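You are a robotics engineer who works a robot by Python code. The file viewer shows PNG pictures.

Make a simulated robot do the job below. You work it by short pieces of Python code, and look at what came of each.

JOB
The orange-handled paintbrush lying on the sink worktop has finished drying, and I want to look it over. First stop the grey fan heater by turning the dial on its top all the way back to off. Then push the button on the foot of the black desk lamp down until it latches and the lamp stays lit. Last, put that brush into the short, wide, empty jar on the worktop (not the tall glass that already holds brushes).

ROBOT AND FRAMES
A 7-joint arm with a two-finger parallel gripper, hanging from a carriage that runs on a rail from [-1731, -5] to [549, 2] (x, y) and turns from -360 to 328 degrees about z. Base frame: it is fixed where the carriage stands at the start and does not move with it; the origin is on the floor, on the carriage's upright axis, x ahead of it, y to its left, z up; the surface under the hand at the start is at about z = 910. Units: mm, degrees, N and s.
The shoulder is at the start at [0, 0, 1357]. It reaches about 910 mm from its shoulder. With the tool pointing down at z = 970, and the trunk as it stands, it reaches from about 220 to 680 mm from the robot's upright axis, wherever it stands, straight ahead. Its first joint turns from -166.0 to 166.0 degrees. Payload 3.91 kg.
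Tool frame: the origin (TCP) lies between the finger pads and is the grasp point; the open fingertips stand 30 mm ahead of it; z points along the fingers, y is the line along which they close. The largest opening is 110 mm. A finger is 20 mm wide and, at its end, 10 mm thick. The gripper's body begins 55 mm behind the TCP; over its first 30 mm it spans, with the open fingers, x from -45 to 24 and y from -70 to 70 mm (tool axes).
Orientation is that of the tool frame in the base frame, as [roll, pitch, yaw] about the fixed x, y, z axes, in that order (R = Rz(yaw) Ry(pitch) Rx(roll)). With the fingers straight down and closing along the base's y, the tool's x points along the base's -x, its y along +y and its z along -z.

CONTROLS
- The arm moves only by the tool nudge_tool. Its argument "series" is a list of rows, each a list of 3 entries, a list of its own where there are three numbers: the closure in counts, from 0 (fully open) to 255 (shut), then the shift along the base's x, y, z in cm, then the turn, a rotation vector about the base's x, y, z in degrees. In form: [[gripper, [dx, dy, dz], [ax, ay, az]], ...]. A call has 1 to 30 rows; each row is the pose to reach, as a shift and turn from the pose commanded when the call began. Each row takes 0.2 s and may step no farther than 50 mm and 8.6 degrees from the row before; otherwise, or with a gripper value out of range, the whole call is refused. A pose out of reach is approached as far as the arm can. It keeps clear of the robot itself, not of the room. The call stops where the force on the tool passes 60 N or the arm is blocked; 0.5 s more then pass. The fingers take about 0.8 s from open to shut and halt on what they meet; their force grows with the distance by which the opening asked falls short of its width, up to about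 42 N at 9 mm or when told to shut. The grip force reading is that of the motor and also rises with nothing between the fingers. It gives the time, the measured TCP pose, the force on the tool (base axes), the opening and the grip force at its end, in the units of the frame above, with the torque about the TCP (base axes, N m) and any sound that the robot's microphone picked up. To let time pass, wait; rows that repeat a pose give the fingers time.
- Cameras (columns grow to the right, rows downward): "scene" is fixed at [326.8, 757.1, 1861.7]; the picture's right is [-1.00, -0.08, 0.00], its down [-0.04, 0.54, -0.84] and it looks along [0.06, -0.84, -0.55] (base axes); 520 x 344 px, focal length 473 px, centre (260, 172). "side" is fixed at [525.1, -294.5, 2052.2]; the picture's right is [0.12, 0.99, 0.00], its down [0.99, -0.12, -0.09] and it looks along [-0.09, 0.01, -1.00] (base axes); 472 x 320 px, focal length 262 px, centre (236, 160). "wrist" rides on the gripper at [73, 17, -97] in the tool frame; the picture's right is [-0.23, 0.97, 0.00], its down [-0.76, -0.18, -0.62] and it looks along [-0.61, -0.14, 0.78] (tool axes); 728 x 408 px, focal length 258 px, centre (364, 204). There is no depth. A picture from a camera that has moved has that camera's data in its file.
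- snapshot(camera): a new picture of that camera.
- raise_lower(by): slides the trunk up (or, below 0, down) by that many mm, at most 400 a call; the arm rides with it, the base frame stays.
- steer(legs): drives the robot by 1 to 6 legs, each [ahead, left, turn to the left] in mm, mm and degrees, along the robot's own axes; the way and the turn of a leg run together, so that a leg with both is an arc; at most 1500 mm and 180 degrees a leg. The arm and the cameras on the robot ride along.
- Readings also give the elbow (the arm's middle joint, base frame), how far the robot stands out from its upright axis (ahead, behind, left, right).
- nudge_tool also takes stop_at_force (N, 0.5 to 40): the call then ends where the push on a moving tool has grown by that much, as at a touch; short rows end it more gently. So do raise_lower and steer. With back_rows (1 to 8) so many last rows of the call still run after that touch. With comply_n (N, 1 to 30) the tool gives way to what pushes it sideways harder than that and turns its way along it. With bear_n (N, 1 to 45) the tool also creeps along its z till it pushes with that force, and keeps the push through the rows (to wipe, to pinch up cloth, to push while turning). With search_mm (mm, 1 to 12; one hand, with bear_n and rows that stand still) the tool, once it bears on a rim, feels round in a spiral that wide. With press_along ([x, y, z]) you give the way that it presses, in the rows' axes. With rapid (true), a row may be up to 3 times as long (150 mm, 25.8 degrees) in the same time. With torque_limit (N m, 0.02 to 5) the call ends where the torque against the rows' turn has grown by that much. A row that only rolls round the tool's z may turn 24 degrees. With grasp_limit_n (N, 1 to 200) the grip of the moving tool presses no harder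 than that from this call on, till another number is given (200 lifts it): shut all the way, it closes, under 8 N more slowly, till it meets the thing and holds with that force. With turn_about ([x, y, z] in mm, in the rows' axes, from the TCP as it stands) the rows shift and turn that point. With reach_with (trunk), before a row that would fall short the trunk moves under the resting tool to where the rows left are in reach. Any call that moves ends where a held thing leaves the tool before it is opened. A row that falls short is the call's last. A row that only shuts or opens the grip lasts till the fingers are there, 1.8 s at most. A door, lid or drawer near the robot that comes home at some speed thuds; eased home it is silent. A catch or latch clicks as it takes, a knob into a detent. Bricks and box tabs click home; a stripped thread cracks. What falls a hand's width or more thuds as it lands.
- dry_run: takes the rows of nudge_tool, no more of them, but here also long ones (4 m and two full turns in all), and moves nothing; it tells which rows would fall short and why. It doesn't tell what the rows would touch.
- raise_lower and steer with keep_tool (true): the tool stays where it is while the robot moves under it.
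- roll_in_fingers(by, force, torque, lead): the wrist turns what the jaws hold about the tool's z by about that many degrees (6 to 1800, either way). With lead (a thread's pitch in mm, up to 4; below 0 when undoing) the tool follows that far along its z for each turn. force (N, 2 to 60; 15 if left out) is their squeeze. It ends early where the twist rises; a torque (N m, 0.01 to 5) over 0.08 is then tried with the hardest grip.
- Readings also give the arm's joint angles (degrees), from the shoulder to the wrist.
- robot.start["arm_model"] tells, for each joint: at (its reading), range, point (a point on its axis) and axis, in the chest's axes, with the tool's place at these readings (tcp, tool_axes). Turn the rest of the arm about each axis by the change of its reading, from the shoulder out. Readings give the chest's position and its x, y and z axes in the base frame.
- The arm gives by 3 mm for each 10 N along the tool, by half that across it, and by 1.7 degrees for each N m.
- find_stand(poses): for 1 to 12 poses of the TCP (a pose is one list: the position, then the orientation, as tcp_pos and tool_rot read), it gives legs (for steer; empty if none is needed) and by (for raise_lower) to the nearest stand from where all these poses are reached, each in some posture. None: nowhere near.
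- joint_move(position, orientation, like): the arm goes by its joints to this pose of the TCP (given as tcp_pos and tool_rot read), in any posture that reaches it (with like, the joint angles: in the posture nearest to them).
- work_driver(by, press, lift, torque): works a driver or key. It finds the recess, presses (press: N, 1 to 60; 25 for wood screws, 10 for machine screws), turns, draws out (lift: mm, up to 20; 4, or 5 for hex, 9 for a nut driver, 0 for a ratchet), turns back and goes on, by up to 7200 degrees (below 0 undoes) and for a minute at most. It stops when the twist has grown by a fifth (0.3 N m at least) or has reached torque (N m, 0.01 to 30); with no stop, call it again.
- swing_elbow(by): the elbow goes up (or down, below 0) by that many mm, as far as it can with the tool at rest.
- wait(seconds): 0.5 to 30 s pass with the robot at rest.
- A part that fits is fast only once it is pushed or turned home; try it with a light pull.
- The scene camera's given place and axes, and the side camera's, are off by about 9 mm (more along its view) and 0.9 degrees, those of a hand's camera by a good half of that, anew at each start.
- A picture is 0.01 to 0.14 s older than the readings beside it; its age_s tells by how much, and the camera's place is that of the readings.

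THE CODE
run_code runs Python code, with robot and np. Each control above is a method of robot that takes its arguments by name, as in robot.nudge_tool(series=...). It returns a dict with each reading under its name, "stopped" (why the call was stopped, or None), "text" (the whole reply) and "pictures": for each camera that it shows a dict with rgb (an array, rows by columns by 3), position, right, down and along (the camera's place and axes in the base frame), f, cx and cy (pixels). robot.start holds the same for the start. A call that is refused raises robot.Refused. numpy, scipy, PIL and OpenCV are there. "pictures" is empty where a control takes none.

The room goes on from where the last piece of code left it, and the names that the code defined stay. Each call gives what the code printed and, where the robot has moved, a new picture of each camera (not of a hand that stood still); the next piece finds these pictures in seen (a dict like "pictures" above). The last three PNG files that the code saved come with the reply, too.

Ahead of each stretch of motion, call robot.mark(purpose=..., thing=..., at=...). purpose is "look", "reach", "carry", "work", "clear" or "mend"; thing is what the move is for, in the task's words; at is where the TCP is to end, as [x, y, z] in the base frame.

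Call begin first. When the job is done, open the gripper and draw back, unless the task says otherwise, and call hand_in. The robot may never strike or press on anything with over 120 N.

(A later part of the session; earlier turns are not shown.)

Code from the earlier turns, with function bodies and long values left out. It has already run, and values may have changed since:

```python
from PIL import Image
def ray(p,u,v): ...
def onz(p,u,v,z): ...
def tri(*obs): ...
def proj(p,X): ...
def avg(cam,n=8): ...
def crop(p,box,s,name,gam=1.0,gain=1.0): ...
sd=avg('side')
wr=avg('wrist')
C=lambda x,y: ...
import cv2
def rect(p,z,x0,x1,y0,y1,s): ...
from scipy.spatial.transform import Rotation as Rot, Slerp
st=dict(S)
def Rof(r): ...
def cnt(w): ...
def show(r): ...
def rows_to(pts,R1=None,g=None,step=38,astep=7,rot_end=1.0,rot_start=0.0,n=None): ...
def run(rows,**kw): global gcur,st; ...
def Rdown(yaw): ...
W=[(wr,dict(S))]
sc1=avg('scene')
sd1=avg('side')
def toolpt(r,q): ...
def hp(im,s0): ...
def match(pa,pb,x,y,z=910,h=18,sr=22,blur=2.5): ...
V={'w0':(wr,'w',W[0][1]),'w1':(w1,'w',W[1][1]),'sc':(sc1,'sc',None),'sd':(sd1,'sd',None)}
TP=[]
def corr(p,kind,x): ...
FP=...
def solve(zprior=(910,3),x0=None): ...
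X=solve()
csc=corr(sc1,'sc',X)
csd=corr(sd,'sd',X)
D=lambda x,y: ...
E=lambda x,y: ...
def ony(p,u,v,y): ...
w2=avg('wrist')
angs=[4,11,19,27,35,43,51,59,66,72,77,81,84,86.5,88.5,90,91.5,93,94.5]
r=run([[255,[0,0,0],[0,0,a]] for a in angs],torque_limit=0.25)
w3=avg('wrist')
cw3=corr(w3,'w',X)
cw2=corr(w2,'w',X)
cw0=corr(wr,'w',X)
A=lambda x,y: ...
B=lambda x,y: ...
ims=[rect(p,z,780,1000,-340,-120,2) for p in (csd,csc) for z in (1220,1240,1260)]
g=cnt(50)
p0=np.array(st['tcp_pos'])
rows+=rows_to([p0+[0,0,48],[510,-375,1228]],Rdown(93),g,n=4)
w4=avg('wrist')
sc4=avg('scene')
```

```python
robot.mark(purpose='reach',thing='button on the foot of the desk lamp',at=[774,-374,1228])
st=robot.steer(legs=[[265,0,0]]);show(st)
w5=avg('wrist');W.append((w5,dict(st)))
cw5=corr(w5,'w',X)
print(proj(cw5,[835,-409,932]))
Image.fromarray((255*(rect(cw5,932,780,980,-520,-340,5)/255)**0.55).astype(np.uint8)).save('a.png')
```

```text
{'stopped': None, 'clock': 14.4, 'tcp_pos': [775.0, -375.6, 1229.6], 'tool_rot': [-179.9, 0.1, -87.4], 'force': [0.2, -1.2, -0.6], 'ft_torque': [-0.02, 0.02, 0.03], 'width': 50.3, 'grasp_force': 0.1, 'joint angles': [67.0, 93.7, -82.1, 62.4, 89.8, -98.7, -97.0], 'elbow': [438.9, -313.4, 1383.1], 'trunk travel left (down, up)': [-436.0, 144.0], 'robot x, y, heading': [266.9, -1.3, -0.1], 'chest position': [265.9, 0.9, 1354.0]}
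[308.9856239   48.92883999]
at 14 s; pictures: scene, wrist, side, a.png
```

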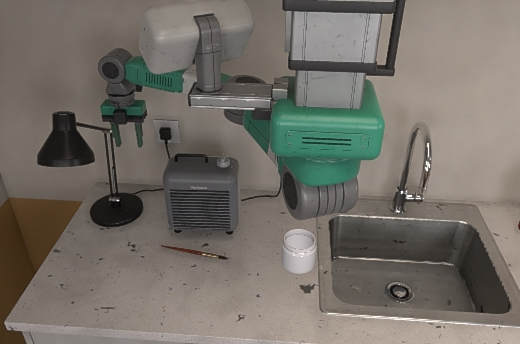

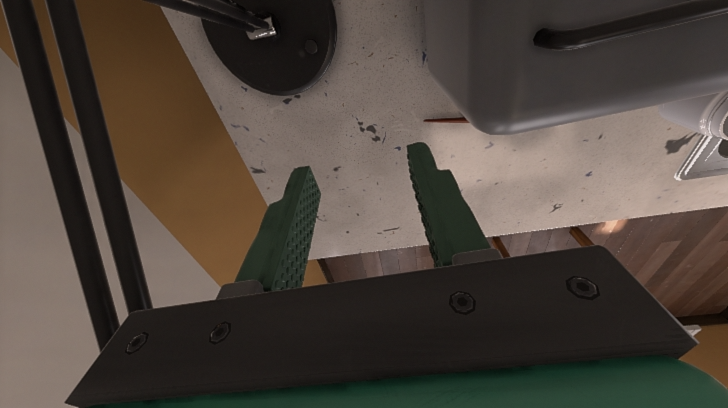

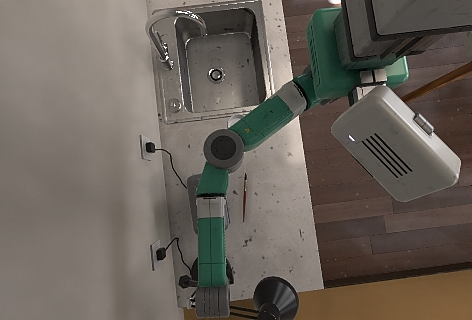

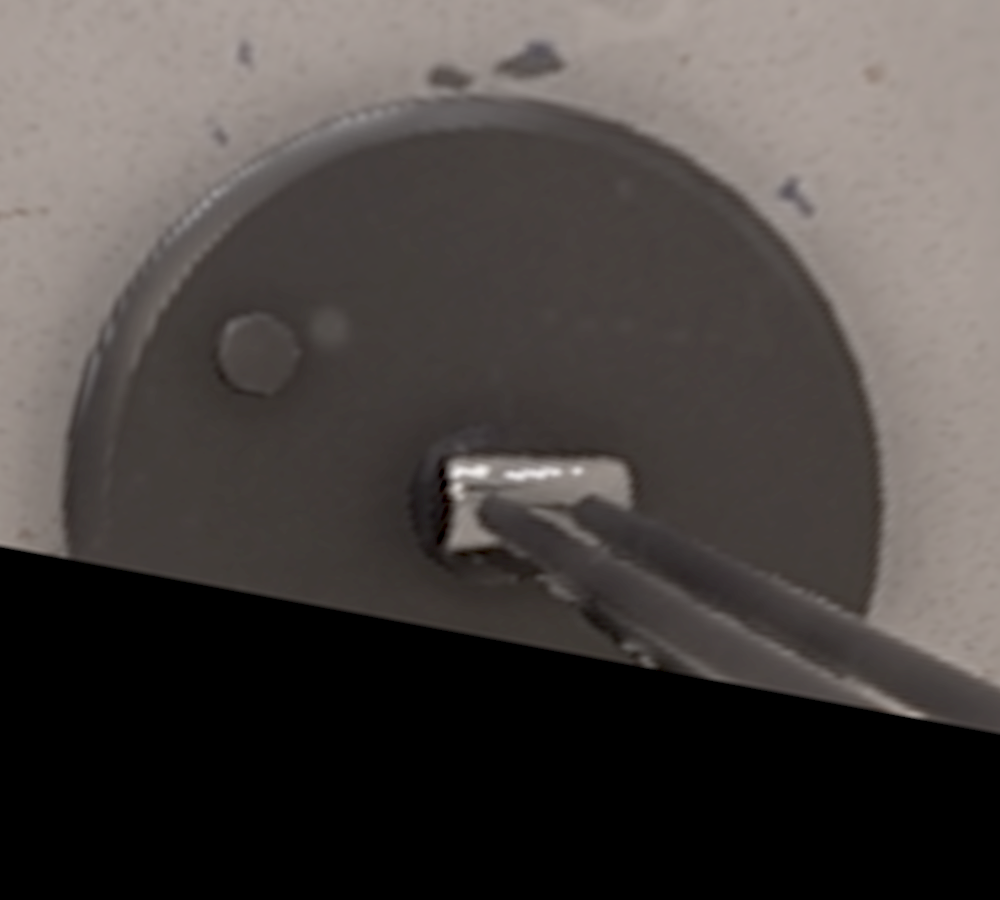

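```python
for n,i in (('w2',2),('w3',3),('w4',4),('w5',5)): V[n]=(W[i][0],'w',W[i][1])
def addview(n,thr=0.8):
    c=corr(V[n][0],'w',X);c0=corr(wr,'w',X);out=[]
    for j,(xy,o) in enumerate(TP):
        x,y=X[20+2*j:22+2*j];uv=proj(c,[x,y,X[18]])
        if not(10<uv[0]<718 and 10<uv[1]<300): continue
        P=onz(c0,*o['w0'],X[18])
        q,m=match(c0,c,P[0].round(),P[1].round(),z=X[18],sr=8,blur=3)
        if m>thr:
            q[:2]+=P[:2]-P[:2].round();o[n]=proj(c,q);out.append((xy,(q-P)[:2].round(1).tolist()))
    print(n,out)
for n in('w2','w3','w4','w5'): addview(n)
FP['n1']['w2']=(270+297/6,90+231/6);FP['n2']['w2']=(270+650/6,90+149/6)
FP['button']={'w5':tuple(proj(cw5,[780+259/5,-340-353/5,932])),'sc':(80+663/14,180+442/14)}
X=solve()
cw5=corr(w5,'w',X);csc=corr(sc1,'sc',X);csd=corr(sd,'sd',X)
# clearance model
def boxpts(lo,hi,s=10):
    return np.array(np.meshgrid(*[np.linspace(a,b,max(2,int((b-a)/s)+1)) for a,b in zip(lo,hi)])).reshape(3,-1).T
def sph(c,r):
    v=np.random.RandomState(0).randn(300,3);return np.array(c)+r*v/np.linalg.norm(v,axis=1)[:,None]
HP={'fing':boxpts([-10,-22,-55],[10,22,30]),'body':np.vstack([boxpts([-24,-60,-100],[24,60,-55]),boxpts([-45,-18,-100],[0,18,-55])]),'neck':boxpts([-33,-33,-170],[33,33,-100]),'cam':boxpts([30,0,-150],[112,45,-92]),'wrist':sph([0,0,-205],52)}
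def segd(P,a,b):
    a=np.array(a,float);b=np.array(b,float);t=np.clip((P-a)@(b-a)/((b-a)@(b-a)),0,1);return np.linalg.norm(P-a-t[:,None]*(b-a),axis=1)
def boxd(P,lo,hi): return np.linalg.norm(np.maximum(0,np.maximum(np.array(lo)-P,P-np.array(hi))),axis=1)
OB={'heater':lambda P:boxd(P,[472,-465,907],[693,-336,1131]),'handle':lambda P:segd(P,[500,-405,1150],[660,-407,1150])-10,
 'rod1':lambda P:segd(P,[882,-442,953],[882,-483,1184])-15,'rod2':lambda P:segd(P,[882,-483,1184],[878,-270,1320])-15,
 'shade':lambda P:np.minimum(segd(P,[880,-215,1240],[880,-215,1241])-75,segd(P,[880,-225,1270],[876,-251,1350])-35)}
def clear(p,R):
    b=[]
    for h,Q in HP.items():
        P=R.apply(Q)+p
        for o,f in OB.items(): b.append((round(float(f(P).min())),h,o))
    return sorted(b)[:2]
def check(rows):
    for g,d,a in rows:
        p=np.array(st['tcp_pos'])+10*np.array(d);print(p.round(),clear(p,Rot.from_rotvec(a,degrees=True)*Rof(st)))
    print(robot.dry_run(series=rows)['text'])
btn=X[-3:].copy()
Rb=Rot.from_rotvec([-10,-7,0],degrees=True)*Rdown(90)
print(Rb.apply([0,0,1]))
pb=btn-Rb.apply([-6,4,30]);print(pb)
rows=rows_to([[790,-385,1110],pb+[0,0,25]],Rb,255);check(rows)
```

```text
w2 [((777, -45), [0.8, 1.3]), ((873, -58), [0.4, 1.5]), ((631, -127), [0.5, 1.3]), ((595, -145), [0.4, 1.3]), ((562, -132), [0.3, 1.4]), ((584, -218), [0.3, 1.2]), ((741, -241), [0.4, 0.9]), ((858, -222), [0.2, 1.2]), ((668, -173), [0.6, 1.2]), ((840, -104), [0.6, 1.4]), ((502, -554), [-0.6, 1.9]), ((647, -209), [0.3, 1.2]), ((631, -58), [0.3, 1.4])]
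w3 [((873, -58), [-1.9, -0.1]), ((562, -132), [-2.4, 0.2]), ((840, -104), [-1.7, -0.6]), ((381, -434), [-3.1, -1.0]), ((631, -58), [-2.3, 0.0])]
w4 [((873, -58), [-0.9, -1.2]), ((595, -145), [-1.2, -0.6]), ((562, -132), [-1.4, -0.5]), ((584, -218), [-1.4, -0.8]), ((858, -222), [-2.0, -1.3]), ((840, -104), [-0.9, -1.3]), ((631, -58), [-1.2, 0.0])]
w5 [((428, -44), [-3.8, 2.3]), ((390, -122), [-3.9, 2.3]), ((400, -200), [-4.1, 2.0]), ((777, -45), [-3.8, 1.3]), ((873, -58), [-4.1, 1.2]), ((595, -145), [-4.0, 1.6]), ((562, -132), [-4.0, 1.8]), ((584, -218), [-3.8, 1.8]), ((786, -280), [-4.5, 1.2]), ((858, -222), [-4.6, 1.1]), ((840, -104), [-3.8, 1.3]), ((647, -209), [-4.3, 1.5])]
rms 0.8828573915319698
[[ 2.04 -4.14  7.53  0.09  0.3   0.06]
 [ 3.   -8.58  8.15 -0.11  0.09 -0.43]
 [ 1.13 -3.61  0.82 -0.08  0.07  0.16]] [ 9.086e+02 -5.000e-01] [1.1 1. ]
[ 0.9 -1.3  1.2  0.9  0.5 -1.5  0.4  1.   3.  -1.1  3.1  0.7  0.4  0.
  1.1 -0.7 -0.4 -1.2]
pilot [ 552.7 -399.1 1131.1] [0.6 0.4 1.3]
n0 [ 517.4 -429.3 1130.4] [1.5 1.  3.9]
n1 [ 491.6 -413.2 1132. ] [0.5 0.5 1.7]
n2 [ 491.1 -383.7 1132.9] [0.5 0.3 1.6]
button [ 833.1 -410.8  932. ] [0.6 0.5 2.1]
[ 0.12125094 -0.17321563 -0.97739171]
[ 833.33780782 -411.49938369  962.80280379]
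[ 777. -377. 1212.] [(29, 'body', 'rod2'), (63, 'neck', 'rod2')]
[ 781. -379. 1187.] [(25, 'body', 'rod2'), (55, 'neck', 'rod2')]
[ 787. -383. 1157.] [(21, 'body', 'rod2'), (49, 'neck', 'rod2')]
[ 794. -387. 1124.] [(17, 'body', 'rod2'), (44, 'neck', 'rod2')]
[ 802. -392. 1089.] [(26, 'body', 'rod2'), (32, 'wrist', 'rod2')]
[ 811. -398. 1057.] [(20, 'wrist', 'rod2'), (36, 'neck', 'rod2')]
[ 820. -403. 1028.] [(17, 'wrist', 'rod2'), (33, 'body', 'rod1')]
[ 828. -408. 1004.] [(19, 'wrist', 'rod2'), (23, 'fing', 'rod1')]
[ 833. -412.  988.] [(14, 'fing', 'rod1'), (19, 'body', 'rod1')]
every row is in reach
at 14 s; pictures: scene, wrist, side
```

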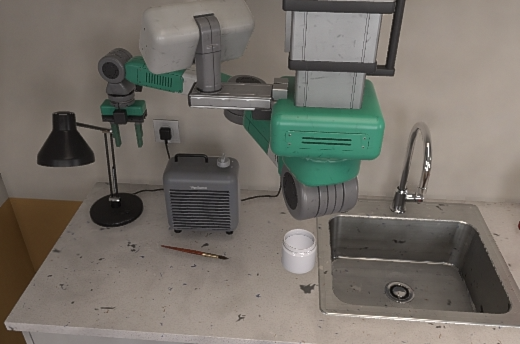

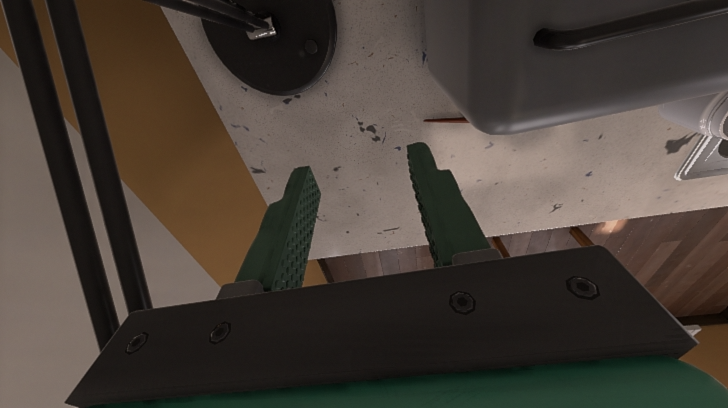

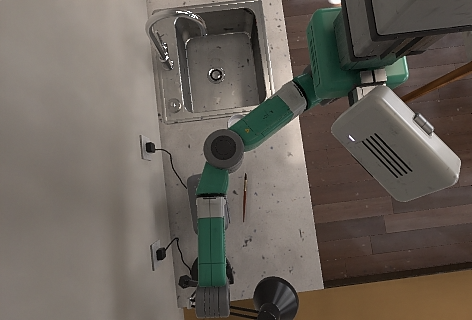

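```python
Rb=Rot.from_rotvec([-11,-9,0],degrees=True)*Rdown(90)
pb=btn-Rb.apply([-6,4,30]);print(pb)
rows=rows_to([[772,-378,1050],pb+[0,0,28]],Rb,255,rot_end=0.75)
cl=[clear(np.array(st['tcp_pos'])+10*np.array(d),Rot.from_rotvec(a,degrees=True)*Rof(st))[0] for g,d,a in rows];print(cl,clear(pb,Rb))
assert min(c[0] for c in cl)>=13
robot.mark(purpose='reach',thing='button on the foot of the desk lamp',at=(pb+[0,0,28]).tolist())
run(rows)
w6=avg('wrist');W.append((w6,dict(st)));cw6=corr(w6,'w',X)
print(proj(cw6,btn))
crop(w6,(270,70,470,230),6,'a.png',0.55)
sc6=avg('scene');crop(sc6,(60,90,300,250),5,'b.png',0.8)
```

```text
[ 832.26549031 -410.9586615   962.80052211]
[(31, 'body', 'rod2'), (32, 'body', 'rod2'), (33, 'body', 'rod2'), (36, 'body', 'rod2'), (27, 'body', 'heater'), (30, 'body', 'heater'), (40, 'body', 'heater'), (29, 'fing', 'rod1'), (15, 'fing', 'rod1')] [(16, 'fing', 'rod1'), (17, 'body', 'rod1')]
{'stopped': None, 'clock': 16.7, 'tcp_pos': [832.7, -410.7, 989.9], 'tool_rot': [-171.2, -10.6, -90.6], 'force': [0.5, -0.1, 0.1], 'ft_torque': [0.01, 0.02, -0.03], 'width': 3.8, 'grasp_force': 0.1, 'joint angles': [58.6, 75.4, -91.7, 46.9, 70.8, -68.4, -98.1], 'elbow': [476.7, -272.9, 1262.1], "joints allow a turn about the tool's z of": [280.0, -70.0], 'trunk travel left (down, up)': [-436.0, 144.0], 'robot x, y, heading': [267.4, -1.4, -0.1], 'chest position': [266.6, -1.3, 1351.6]}
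[376.76014322 164.22978266]
at 17 s; pictures: scene, wrist, side, a.png, b.png
```

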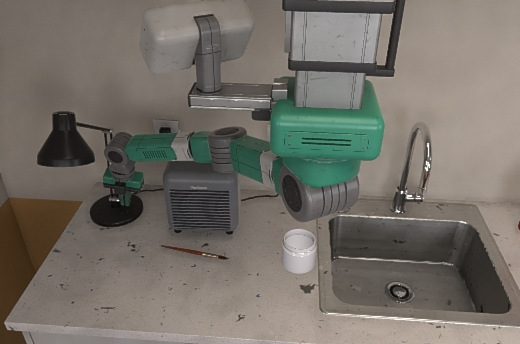

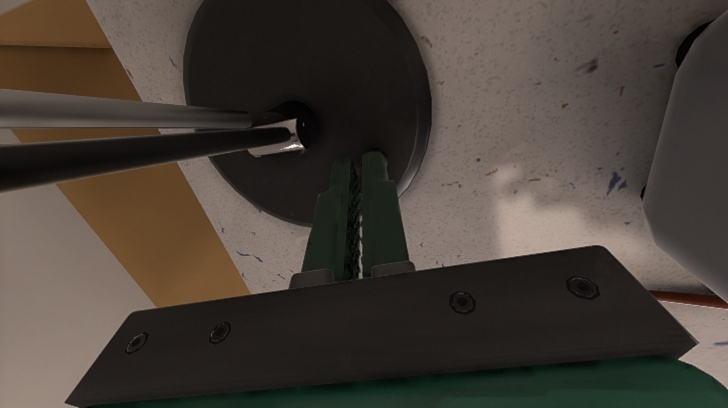

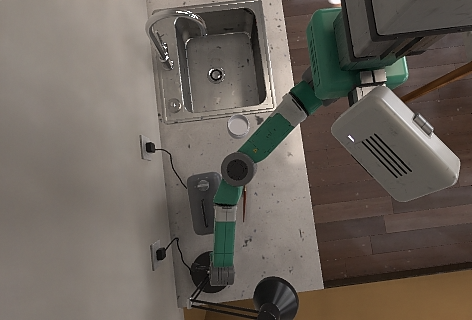

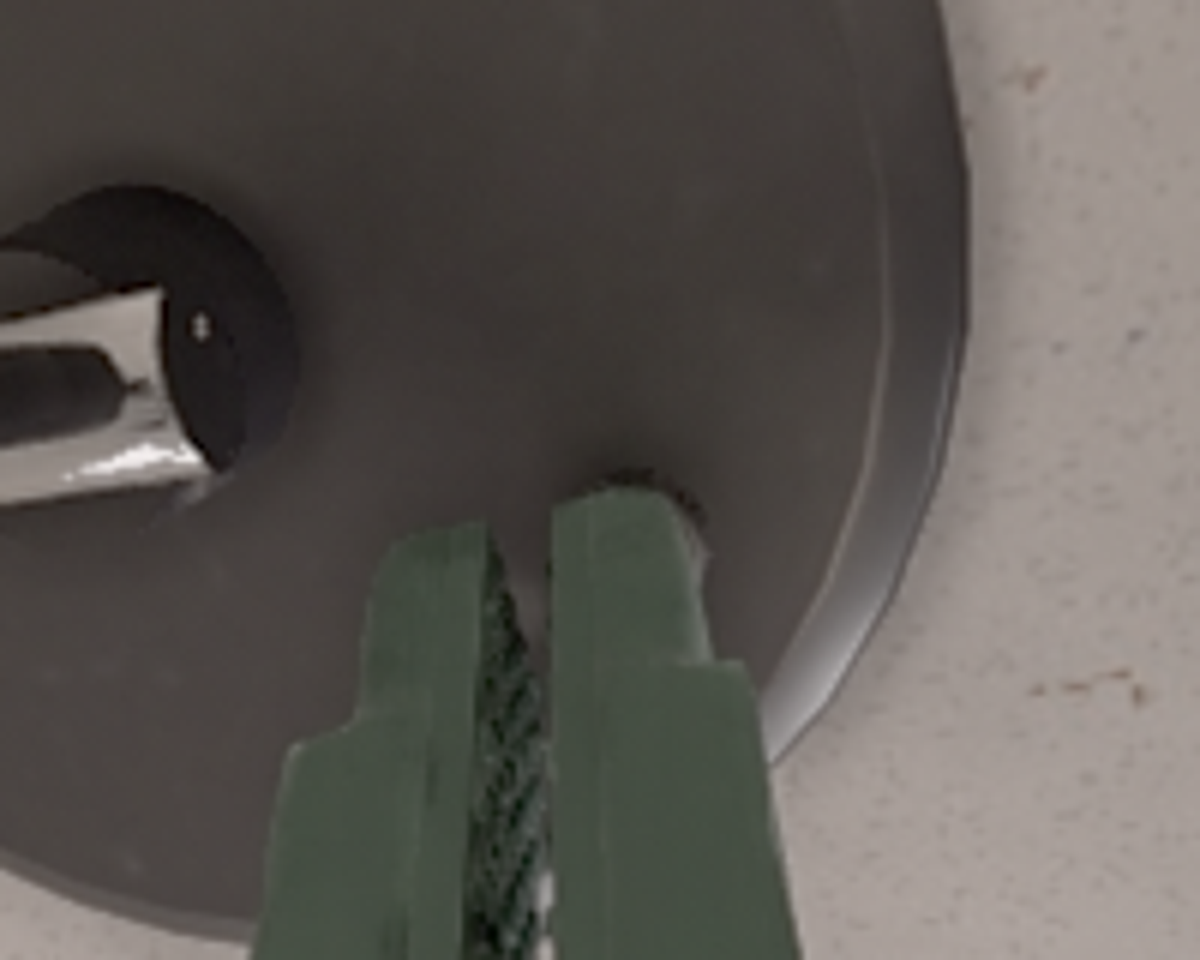

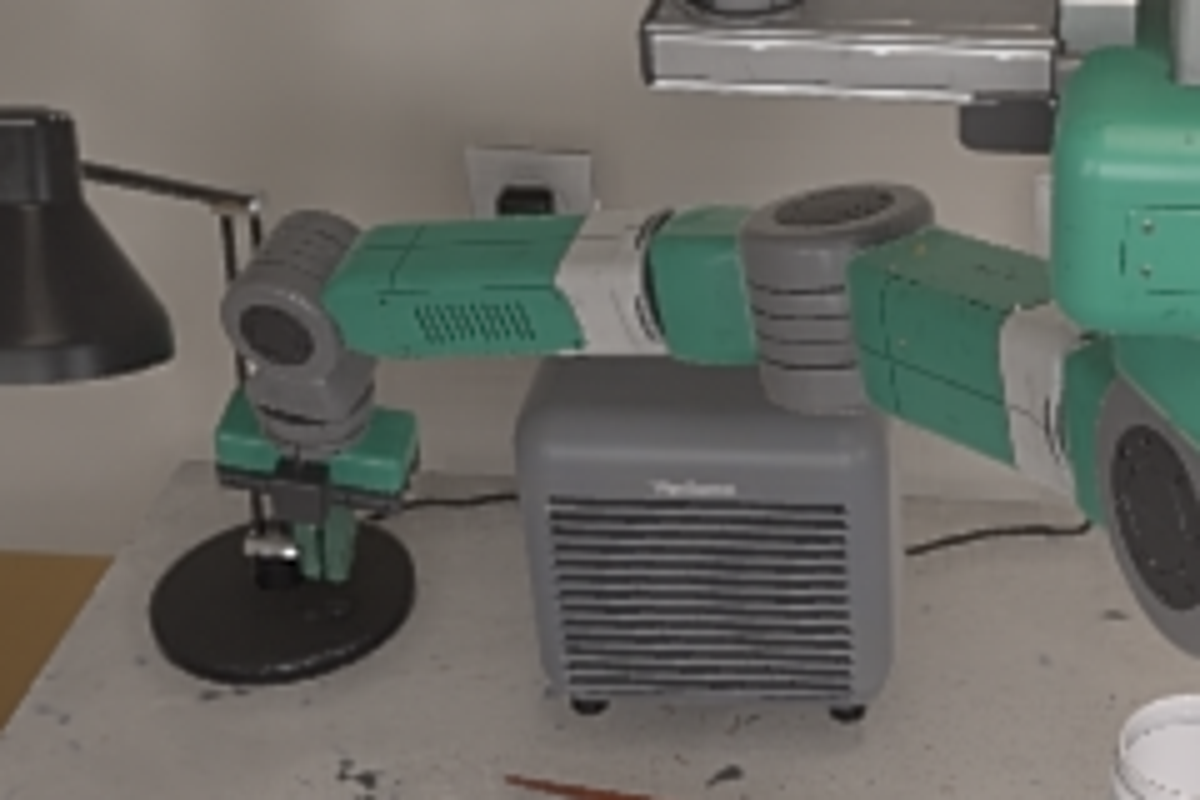

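```python
pb=btn-Rb.apply([-6,5,30])
robot.mark(purpose='work',thing='button on the foot of the desk lamp',at=(pb-[0,0,5]).tolist())
d=pb-np.array(st['tcp_pos'])
dz=[5,10,15,20,24,27,29,31,33,35,36.5,38,39.5,41]
r=run([[255,[d[0]/10*min(1,z/15),d[1]/10*min(1,z/15),-z/10],[0,0,0]] for z in dz],stop_at_force=12)
w7=avg('wrist');crop(w7,(270,70,470,230),6,'a.png',0.55)
```

```text
{'stopped': "stopped in row 9: the force on the tool changed by as much as was asked; the commanded pose now lies on the row's line, as far along as the tool got", 'clock': 19.0, 'tcp_pos': [833.3, -410.4, 963.7], 'tool_rot': [-171.2, -10.7, -90.6], 'force': [-1.3, 0.9, 2.9], 'ft_torque': [0.04, 0.03, 0.02], 'width': 0.0, 'grasp_force': 23.2, 'joint angles': [56.5, 73.1, -91.2, 42.4, 69.9, -66.1, -100.0], 'elbow': [486.0, -263.1, 1245.9], "joints allow a turn about the tool's z of": [280.0, -70.0], 'trunk travel left (down, up)': [-435.0, 145.0], 'robot x, y, heading': [268.5, 3.8, -0.1], 'chest position': [266.7, -1.3, 1351.5], 'heard': 'click', 'stopped in row 9': "the force on the tool changed by as much as was asked; the commanded pose now lies on the row's line, as far along as the tool got"}
at 19 s; pictures: scene, wrist, side, a.png
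```

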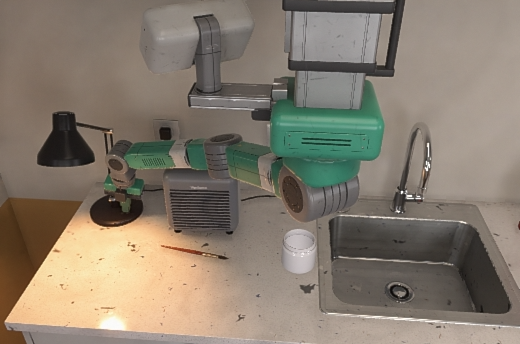

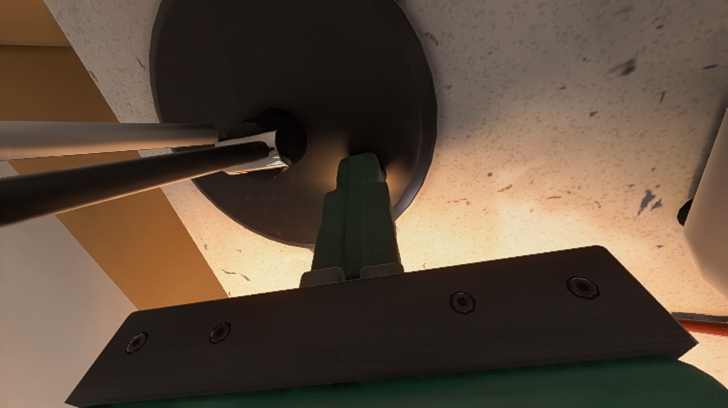

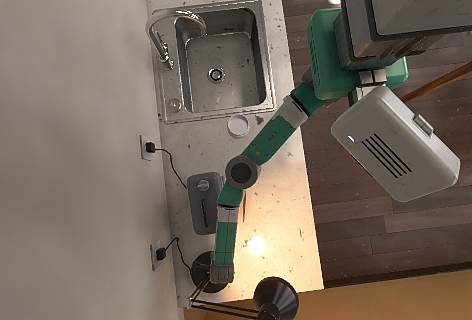

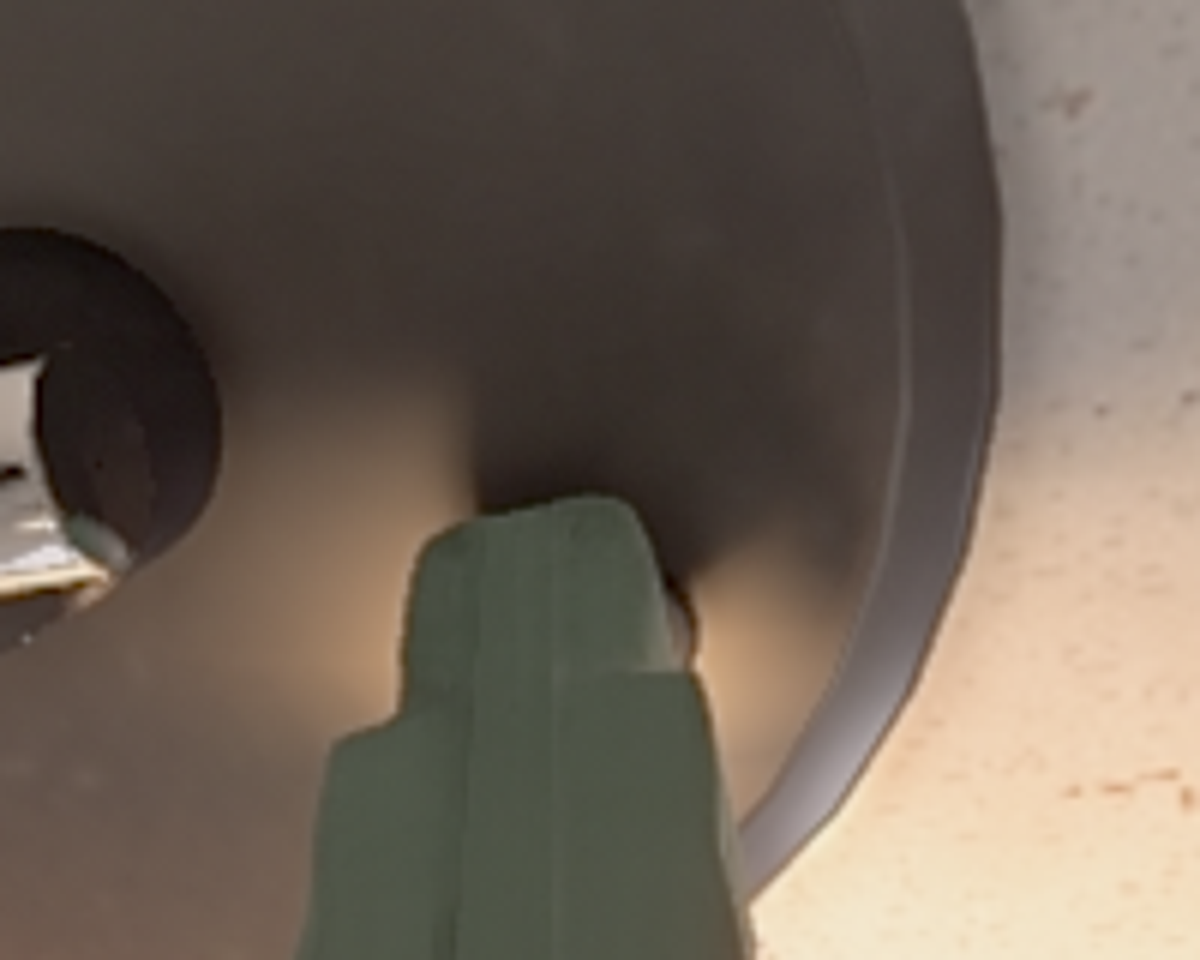

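```python
CW=[corr(p,'w',X) for p,r in W]
ims=[rect(CW[i],914,480,720,-300,-230,5) for i in (0,1,2)]+[rect(csd,914,480,720,-300,-230,5)]
Image.fromarray(np.vstack(ims)).save('a.png')
csd1=corr(sd1,'sd',X)
R_=[]
for z in (909,995,1003):
    row=[]
    for p in (CW[0],CW[3],CW[4],csc,csd1):
        im=rect(p,z,215,365,-325,-175,2).copy();cv2.circle(im,(150,150),90,(0,255,0),1);cv2.drawMarker(im,(150,150),(255,0,0));row.append(im)
    R_.append(np.hstack(row))
Image.fromarray(np.vstack(R_)).save('b.png')
```

```text
at 19 s; pictures: a.png, b.png
```

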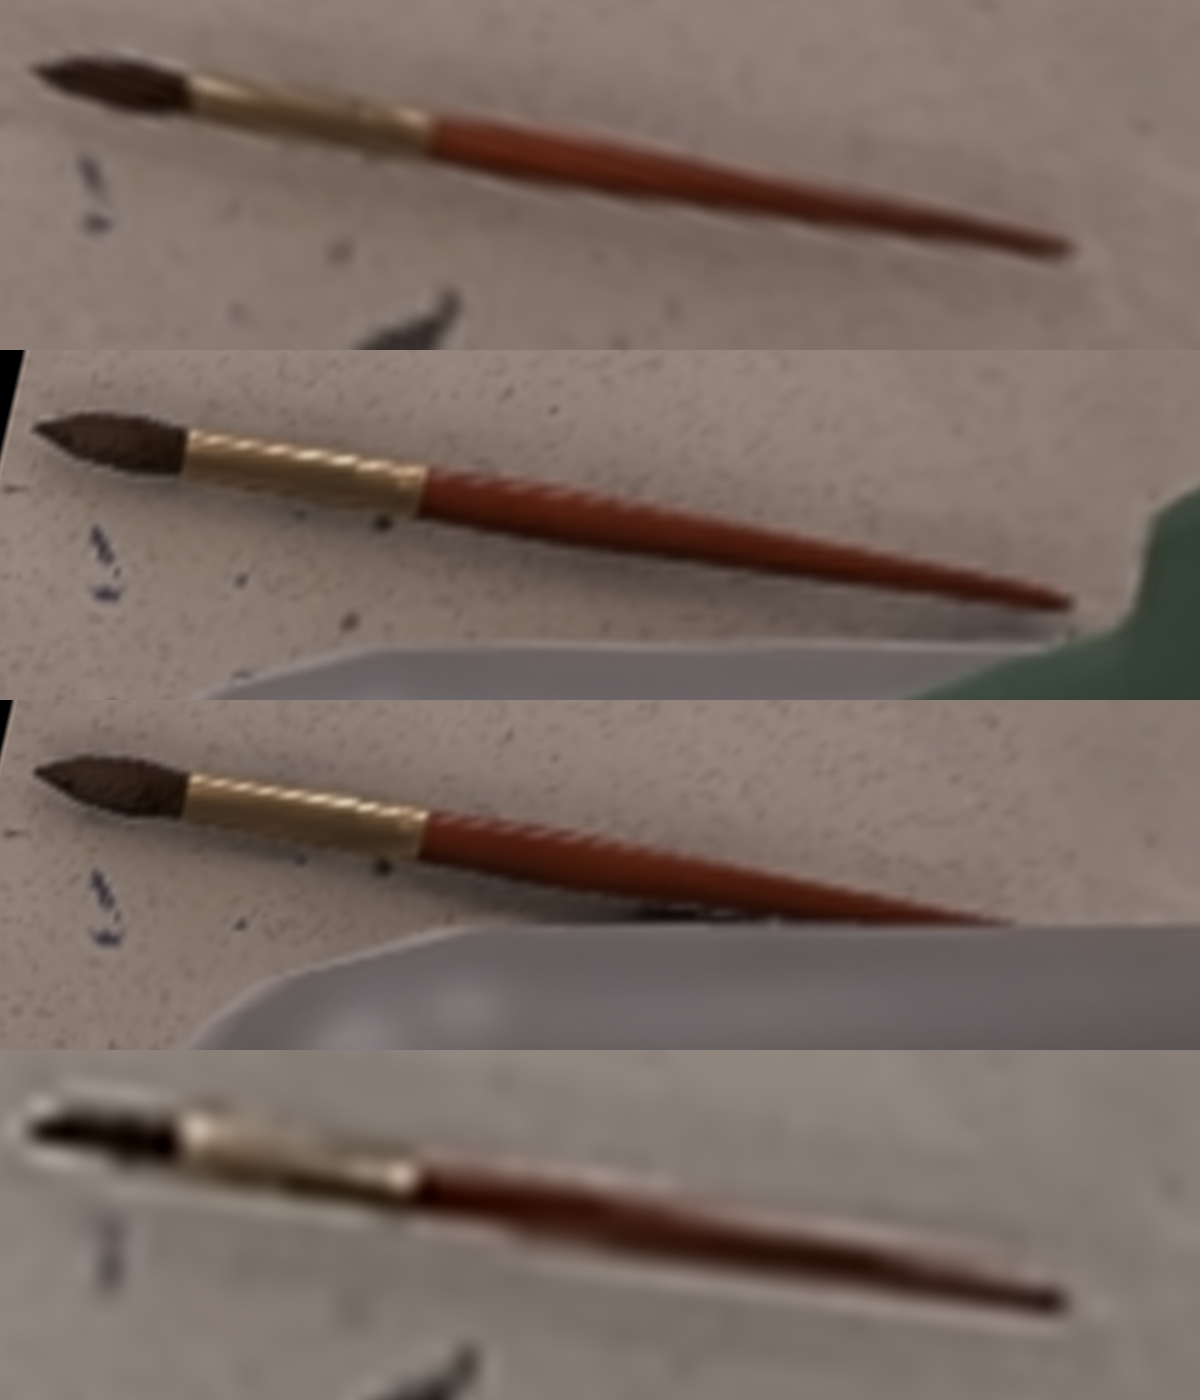

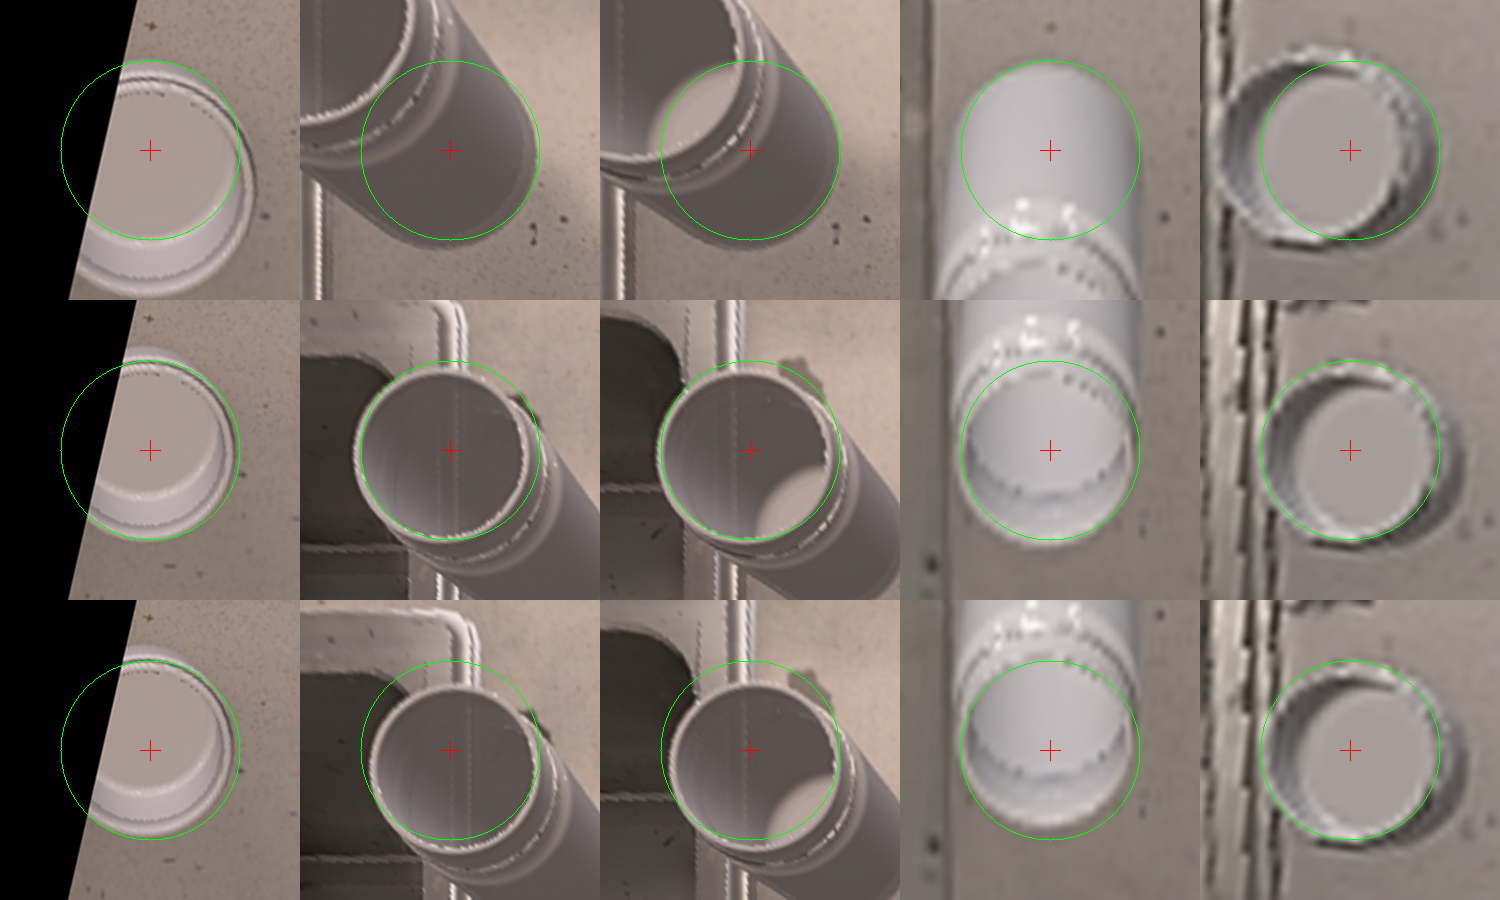

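```python
print('faucet top',tri((csc,421,124),(csd,180,10)),'spout',tri((csc,420,193),(csd,201,27)))
jar=np.array([287.5,-251.5]);tz=908.6
bend=np.array([695,-280.3,914.]);btip=np.array([487,-245,914.]);bu=(btip-bend)/np.linalg.norm(btip-bend)
byaw=np.degrees(np.arctan2(-bu[1],-bu[0]));print(byaw)
def Rt(tilt,yaw): return Rot.from_euler('z',yaw,degrees=True)*Rot.from_euler('y',tilt,degrees=True)*Rdown(0)
TG=-30
Rg=Rt(TG,byaw);print(Rg.apply([0,0,1]),Rg.apply([10,0,30]),Rg.apply([-10,0,30]))
corner=bend+bu*134;corner[2]=tz+1
pg=corner-Rg.apply([10,0,30]);print(pg,clear(pg,Rg))
e_t=Rg.inv().apply(bend-pg)
def place(ang,yaw,rad,z):
    R=Rt(TG+ang,yaw);e=np.r_[jar+rad*np.array([np.cos(np.radians(yaw)),np.sin(np.radians(yaw))]),z];return e-R.apply(e_t),R
def dry(poses,dx=0):
    rows=[[200,((np.array(p)+[dx*(i>0),0,0]-st['tcp_pos'])/10).tolist(),(R*Rof(st).inv()).as_rotvec(degrees=True).tolist()] for i,(p,R) in enumerate(poses)]
    return robot.dry_run(series=rows)['text']
for dx in (0,120,230):
  for yw in (byaw,25,-45):
    print(dx,yw,place(52,yw,39,916)[0].round(),dry([([770,-260,1040],Rt(-10,40)),(pg+[0,0,60],Rg),(pg,Rg),(pg+[0,0,60],Rg),place(52,yw,22,1015),place(52,yw,39,916)],dx))
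```

```text
faucet top (array([ -17. , -396.7, 1294.1]), [2.5, 2.5]) spout (array([ -51.8, -348.4, 1115. ]), [16.8, 16.8])
-9.631981154338607
[ 0.4929514  -0.08365954 -0.8660254 ] [  6.25037328  -1.06076046 -30.98076211] [ 23.32671064  -3.95881195 -20.98076211]
[ 556.63865191 -256.81848275  940.58076211] [(21, 'body', 'heater'), (46, 'wrist', 'heater')]
0 -9.631981154338607 [ 261. -247. 1043.] would fall short: row 5 (row 5: joint 4 at its end (1 is at the shoulder); short by 86.0 mm and 13.0 degrees; another posture of the arm reaches the last pose; with reach_with the robot looks for a place from which the rows are in reach)
0 25 [ 264. -263. 1043.] would fall short: row 5, 6 (row 5: joint 4 at its end (1 is at the shoulder); short by 107.0 mm and 20.0 degrees; the last pose is in reach with the trunk moved by 50.0 mm; with reach_with the robot looks for a place from which the rows are in reach)
0 -45 [ 269. -233. 1043.] every row is in reach
120 -9.631981154338607 [ 261. -247. 1043.] every row is in reach
120 25 [ 264. -263. 1043.] every row is in reach
120 -45 [ 269. -233. 1043.] every row is in reach
230 -9.631981154338607 [ 261. -247. 1043.] every row is in reach
230 25 [ 264. -263. 1043.] every row is in reach
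230 -45 [ 269. -233. 1043.] every row is in reach
at 19 s; pictures: scene, wrist, side
```

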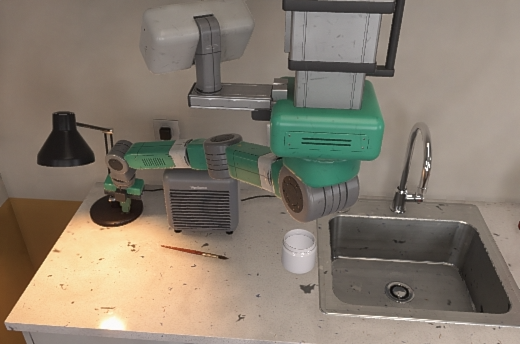

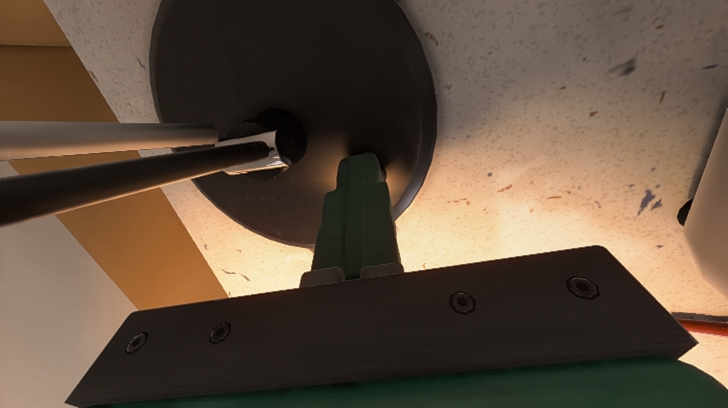

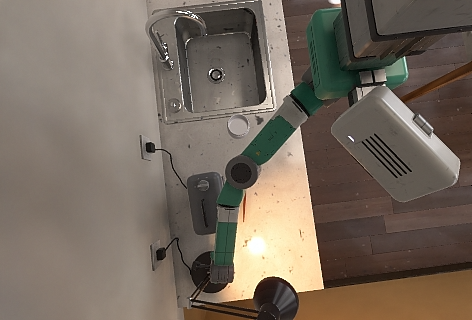

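```python
p0=np.array(st['tcp_pos'])
tgt=[800,-365,1000]
rows=rows_to([p0+[-2,3,30],tgt],None,255,n=4)
print([clear(p0+10*np.array(d),Rof(st))[0] for g,d,a in rows])
robot.mark(purpose='clear',thing='button on the foot of the desk lamp',at=tgt)
run(rows)
pre=pg+[-8,2,45]
best=[]
for c1 in ([790,-290,1005],[780,-250,1005],[770,-230,1000],[790,-230,990]):
  for c2 in ([660,-240,1010],[680,-215,1005]):
    for rs,re in ((0,1),(0.1,1),(0.2,1),(0,0.8)):
      rw=rows_to([c1,c2,pre],Rg,cnt(34),rot_start=rs,rot_end=re)
      cl=min(clear(np.array(st['tcp_pos'])+10*np.array(d),Rot.from_rotvec(a,degrees=True)*Rof(st))[0] for g,d,a in rw)
      best.append((cl,c1,c2,rs,re,len(rw)))
for b in sorted(best,reverse=True)[:12]: print(b)
```

```text
[(18, 'fing', 'rod1'), (35, 'fing', 'rod1'), (40, 'wrist', 'shade'), (32, 'body', 'heater')]
{'stopped': None, 'clock': 20.2, 'tcp_pos': [800.6, -364.9, 1001.2], 'tool_rot': [-171.0, -11.0, -90.7], 'force': [-0.4, 0.2, -0.9], 'ft_torque': [0.01, 0.03, 0.02], 'width': 0.0, 'grasp_force': 23.5, 'joint angles': [68.4, 74.8, -93.3, 69.7, 64.9, -73.6, -85.1], 'elbow': [429.9, -305.4, 1256.5], "joints allow a turn about the tool's z of": [280.0, -90.0], 'trunk travel left (down, up)': [-435.0, 145.0], 'robot x, y, heading': [268.4, 3.8, -0.1], 'chest position': [266.7, -1.3, 1351.6]}
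((0, 'cam', 'heater'), [790, -230, 990], [680, -215, 1005], 0.2, 1, 25)
((0, 'cam', 'heater'), [790, -230, 990], [680, -215, 1005], 0.1, 1, 22)
((0, 'cam', 'heater'), [790, -230, 990], [680, -215, 1005], 0, 1, 20)
((0, 'cam', 'heater'), [790, -230, 990], [680, -215, 1005], 0, 0.8, 25)
((0, 'cam', 'heater'), [790, -230, 990], [660, -240, 1010], 0.2, 1, 25)
((0, 'cam', 'heater'), [790, -230, 990], [660, -240, 1010], 0.1, 1, 22)
((0, 'cam', 'heater'), [790, -230, 990], [660, -240, 1010], 0, 1, 20)
((0, 'cam', 'heater'), [790, -230, 990], [660, -240, 1010], 0, 0.8, 25)
((0, 'cam', 'heater'), [790, -290, 1005], [680, -215, 1005], 0.2, 1, 25)
((0, 'cam', 'heater'), [790, -290, 1005], [680, -215, 1005], 0.1, 1, 22)
((0, 'cam', 'heater'), [790, -290, 1005], [680, -215, 1005], 0, 1, 20)
((0, 'cam', 'heater'), [790, -290, 1005], [680, -215, 1005], 0, 0.8, 25)
at 20 s; pictures: scene, wrist, side
```

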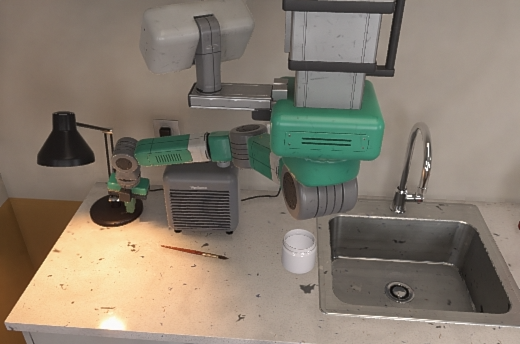

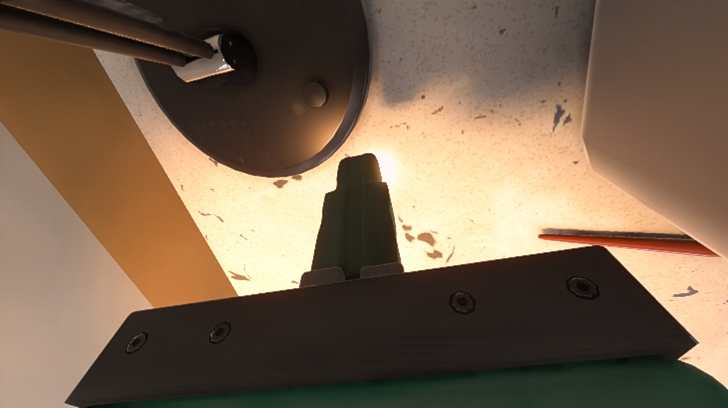

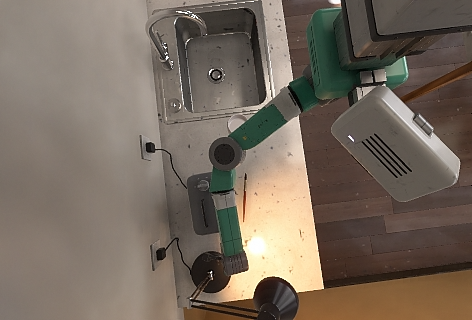

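```python
from scipy.optimize import minimize
from math import comb
p0=np.array(st['tcp_pos']);R0=Rof(st);rv1=(Rg*R0.inv()).as_rotvec(degrees=True)
HQ=np.vstack([boxpts([-10,-22,-55],[10,22,30],40),boxpts([-24,-60,-100],[24,60,-55],20),boxpts([-45,-18,-100],[0,18,-55],30),boxpts([-33,-33,-170],[33,33,-100],33),boxpts([30,0,-150],[112,45,-92],25),sph([0,0,-205],52)[:80]])
def bez(P,t):
    P=np.array(P,float);m=len(P)-1;return sum(comb(m,i)*(t**i*(1-t)**(m-i))[:,None]*P[i] for i in range(m+1))
def pathof(x,t): return bez([p0,x[0:3],x[3:6],pre],t),bez([np.zeros(3),x[6:9],x[9:12],rv1],t)
def cost(x):
    P,A=pathof(x,np.linspace(0,1,25));M=(Rot.from_rotvec(A,degrees=True)*R0).as_matrix()
    Q=(np.einsum('nij,kj->nki',M,HQ)+P[:,None]).reshape(-1,3);c=0
    for f in OB.values(): c+=np.sum(np.maximum(0,30-f(Q).reshape(len(P),-1).min(1))**2)
    c+=np.sum(np.maximum(0,975-P[:,2])**2)
    dP=np.linalg.norm(np.diff(P,axis=0),axis=1);dA=np.linalg.norm(np.diff(A,axis=0),axis=1)
    return c+np.sqrt(24*np.sum(dP**2))+3*np.sqrt(24*np.sum(dA**2))
s=minimize(cost,np.r_[790,-180,1000,680,-160,1000,rv1*0.2,rv1*0.7],method='Powell',options=dict(maxfev=3000))
print(s.x.round(),s.fun)
t=np.linspace(0,1,500);P,A=pathof(s.x,t)
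ds=np.maximum(np.linalg.norm(np.diff(P,axis=0),axis=1)/30,np.linalg.norm(np.diff(A,axis=0),axis=1)/7);sv=np.r_[0,np.cumsum(ds)]
n=int(np.ceil(sv[-1]*1.2));u=np.arange(1,n+1)/n;e=0.6*u+0.4*(0.5-0.5*np.cos(np.pi*u));tt=np.interp(e*sv[-1],sv,t)
P,A=pathof(s.x,tt)
rows=[[int(round(255+(cnt(34)-255)*min(1,ui*1.6))),((p-p0)/10).round(3).tolist(),a.round(3).tolist()] for ui,p,a in zip(u,P,A)]
check(rows)
```

```text
[ 8.010e+02 -9.800e+01  1.001e+03  7.280e+02 -2.110e+02  9.860e+02
  1.000e+00 -2.200e+01  5.000e+01 -8.000e+00  1.400e+01 -6.800e+01] 919.2907404054117
[ 801. -349. 1001.] [(30, 'body', 'heater'), (31, 'wrist', 'shade')]
[ 800. -331. 1001.] [(28, 'body', 'heater'), (28, 'wrist', 'shade')]
[ 799. -312. 1001.] [(26, 'wrist', 'shade'), (28, 'body', 'heater')]
[ 798. -290. 1001.] [(25, 'wrist', 'shade'), (32, 'cam', 'heater')]
[ 796. -268. 1000.] [(28, 'wrist', 'shade'), (32, 'cam', 'heater')]
[ 791. -244. 1000.] [(30, 'cam', 'heater'), (34, 'wrist', 'shade')]
[ 782. -219.  998.] [(28, 'cam', 'heater'), (45, 'wrist', 'shade')]
[ 772. -205.  997.] [(37, 'cam', 'heater'), (54, 'wrist', 'shade')]
[ 762. -198.  996.] [(50, 'cam', 'heater'), (61, 'wrist', 'shade')]
[ 752. -194.  995.] [(55, 'cam', 'heater'), (67, 'wrist', 'shade')]
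[ 741. -194.  994.] [(58, 'cam', 'heater'), (71, 'wrist', 'shade')]
[ 730. -195.  993.] [(62, 'cam', 'heater'), (76, 'wrist', 'shade')]
[ 719. -197.  992.] [(66, 'cam', 'heater'), (81, 'wrist', 'shade')]
[ 706. -201.  991.] [(69, 'cam', 'heater'), (89, 'wrist', 'shade')]
[ 694. -205.  990.] [(72, 'cam', 'heater'), (83, 'body', 'heater')]
[ 680. -210.  989.] [(73, 'body', 'heater'), (75, 'cam', 'heater')]
[ 666. -215.  989.] [(65, 'body', 'heater'), (78, 'cam', 'heater')]
[ 652. -221.  988.] [(57, 'body', 'heater'), (82, 'cam', 'heater')]
[ 638. -226.  987.] [(51, 'body', 'heater'), (78, 'neck', 'heater')]
[ 623. -232.  987.] [(45, 'body', 'heater'), (73, 'neck', 'heater')]
[ 609. -237.  986.] [(41, 'body', 'heater'), (70, 'neck', 'heater')]
[ 595. -242.  986.] [(37, 'body', 'heater'), (67, 'neck', 'heater')]
[ 582. -246.  986.] [(34, 'body', 'heater'), (63, 'wrist', 'heater')]
[ 570. -249.  986.] [(29, 'body', 'heater'), (58, 'wrist', 'heater')]
[ 559. -252.  986.] [(26, 'body', 'heater'), (54, 'wrist', 'heater')]
[ 549. -255.  986.] [(23, 'body', 'heater'), (52, 'neck', 'heater')]
every row is in reach
at 20 s; pictures: scene, wrist, side
```

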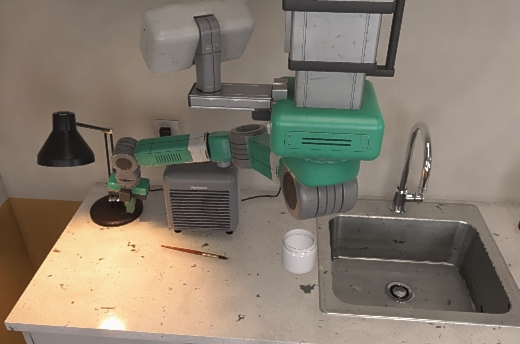

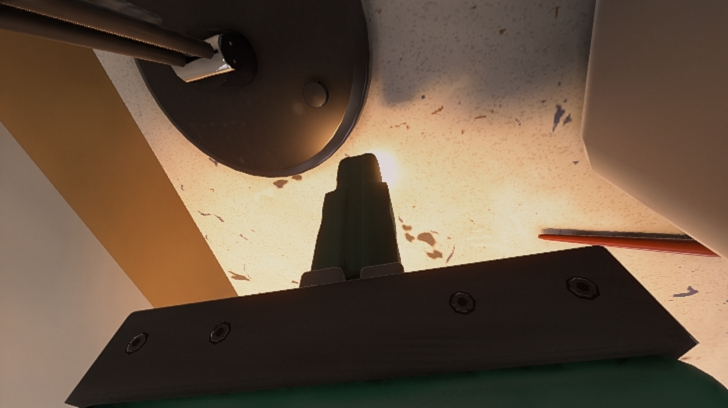

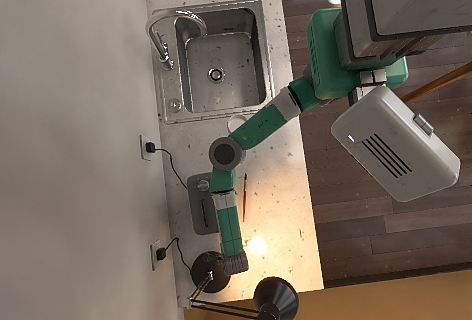

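```python
robot.mark(purpose='reach',thing='orange-handled paintbrush',at=pre.tolist())
run(rows)
w8=avg('wrist');W.append((w8,dict(st)));cw8=corr(w8,'w',X)
ims=[rect(p,914,480,720,-300,-220,5) for p in (CW[1],cw8)]
Image.fromarray(np.vstack(ims)).save('a.png')
for xy in [(584,-218),(502,-278),(568,-308),(647,-209),(562,-132),(595,-145),(530,-215)]:
    print(xy,[ (None if q is None else (q[:2]-xy).round(1),round(m,2)) for q,m in [match(CW[0],cw8,*xy,z=z,sr=10,blur=3) for z in (907,910,913)]])
```

```text
{'stopped': None, 'clock': 25.9, 'tcp_pos': [546.9, -255.3, 984.4], 'tool_rot': [179.9, 30.2, 170.1], 'force': [0.3, -0.8, -0.5], 'ft_torque': [0.0, 0.02, 0.03], 'width': 33.9, 'grasp_force': 0.0, 'joint angles': [138.0, 44.9, -111.6, 131.8, 40.1, -76.2, 5.6], 'elbow': [109.0, -186.2, 1090.2], "joints allow a turn about the tool's z of": [190.0, -270.0], 'trunk travel left (down, up)': [-435.0, 145.0], 'robot x, y, heading': [268.5, 3.8, -0.1], 'chest position': [267.1, 0.1, 1353.4]}
(584, -218) [(array([3.2, 0.1]), 0.88), (array([ 1.7, -0.4]), 0.89), (array([ 0.1, -0.9]), 0.9)]
(502, -278) [(None, 0), (None, 0), (None, 0)]
(568, -308) [(array([ 2.3, -1.4]), 0.98), (array([ 1.1, -0.1]), 0.98), (array([-0.4,  1.1]), 0.97)]
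(647, -209) [(array([ 3.8, -0. ]), 0.93), (array([ 0.9, -0.6]), 0.88), (array([-2., -1.]), 0.79)]
(562, -132) [(None, 0), (None, 0), (None, 0)]
(595, -145) [(array([3.4, 0.7]), 0.98), (array([ 1.5, -1.1]), 0.98), (array([-0.4, -3. ]), 0.98)]
(530, -215) [(None, 0), (None, 0), (None, 0)]
at 26 s; pictures: scene, wrist, side, a.png
```

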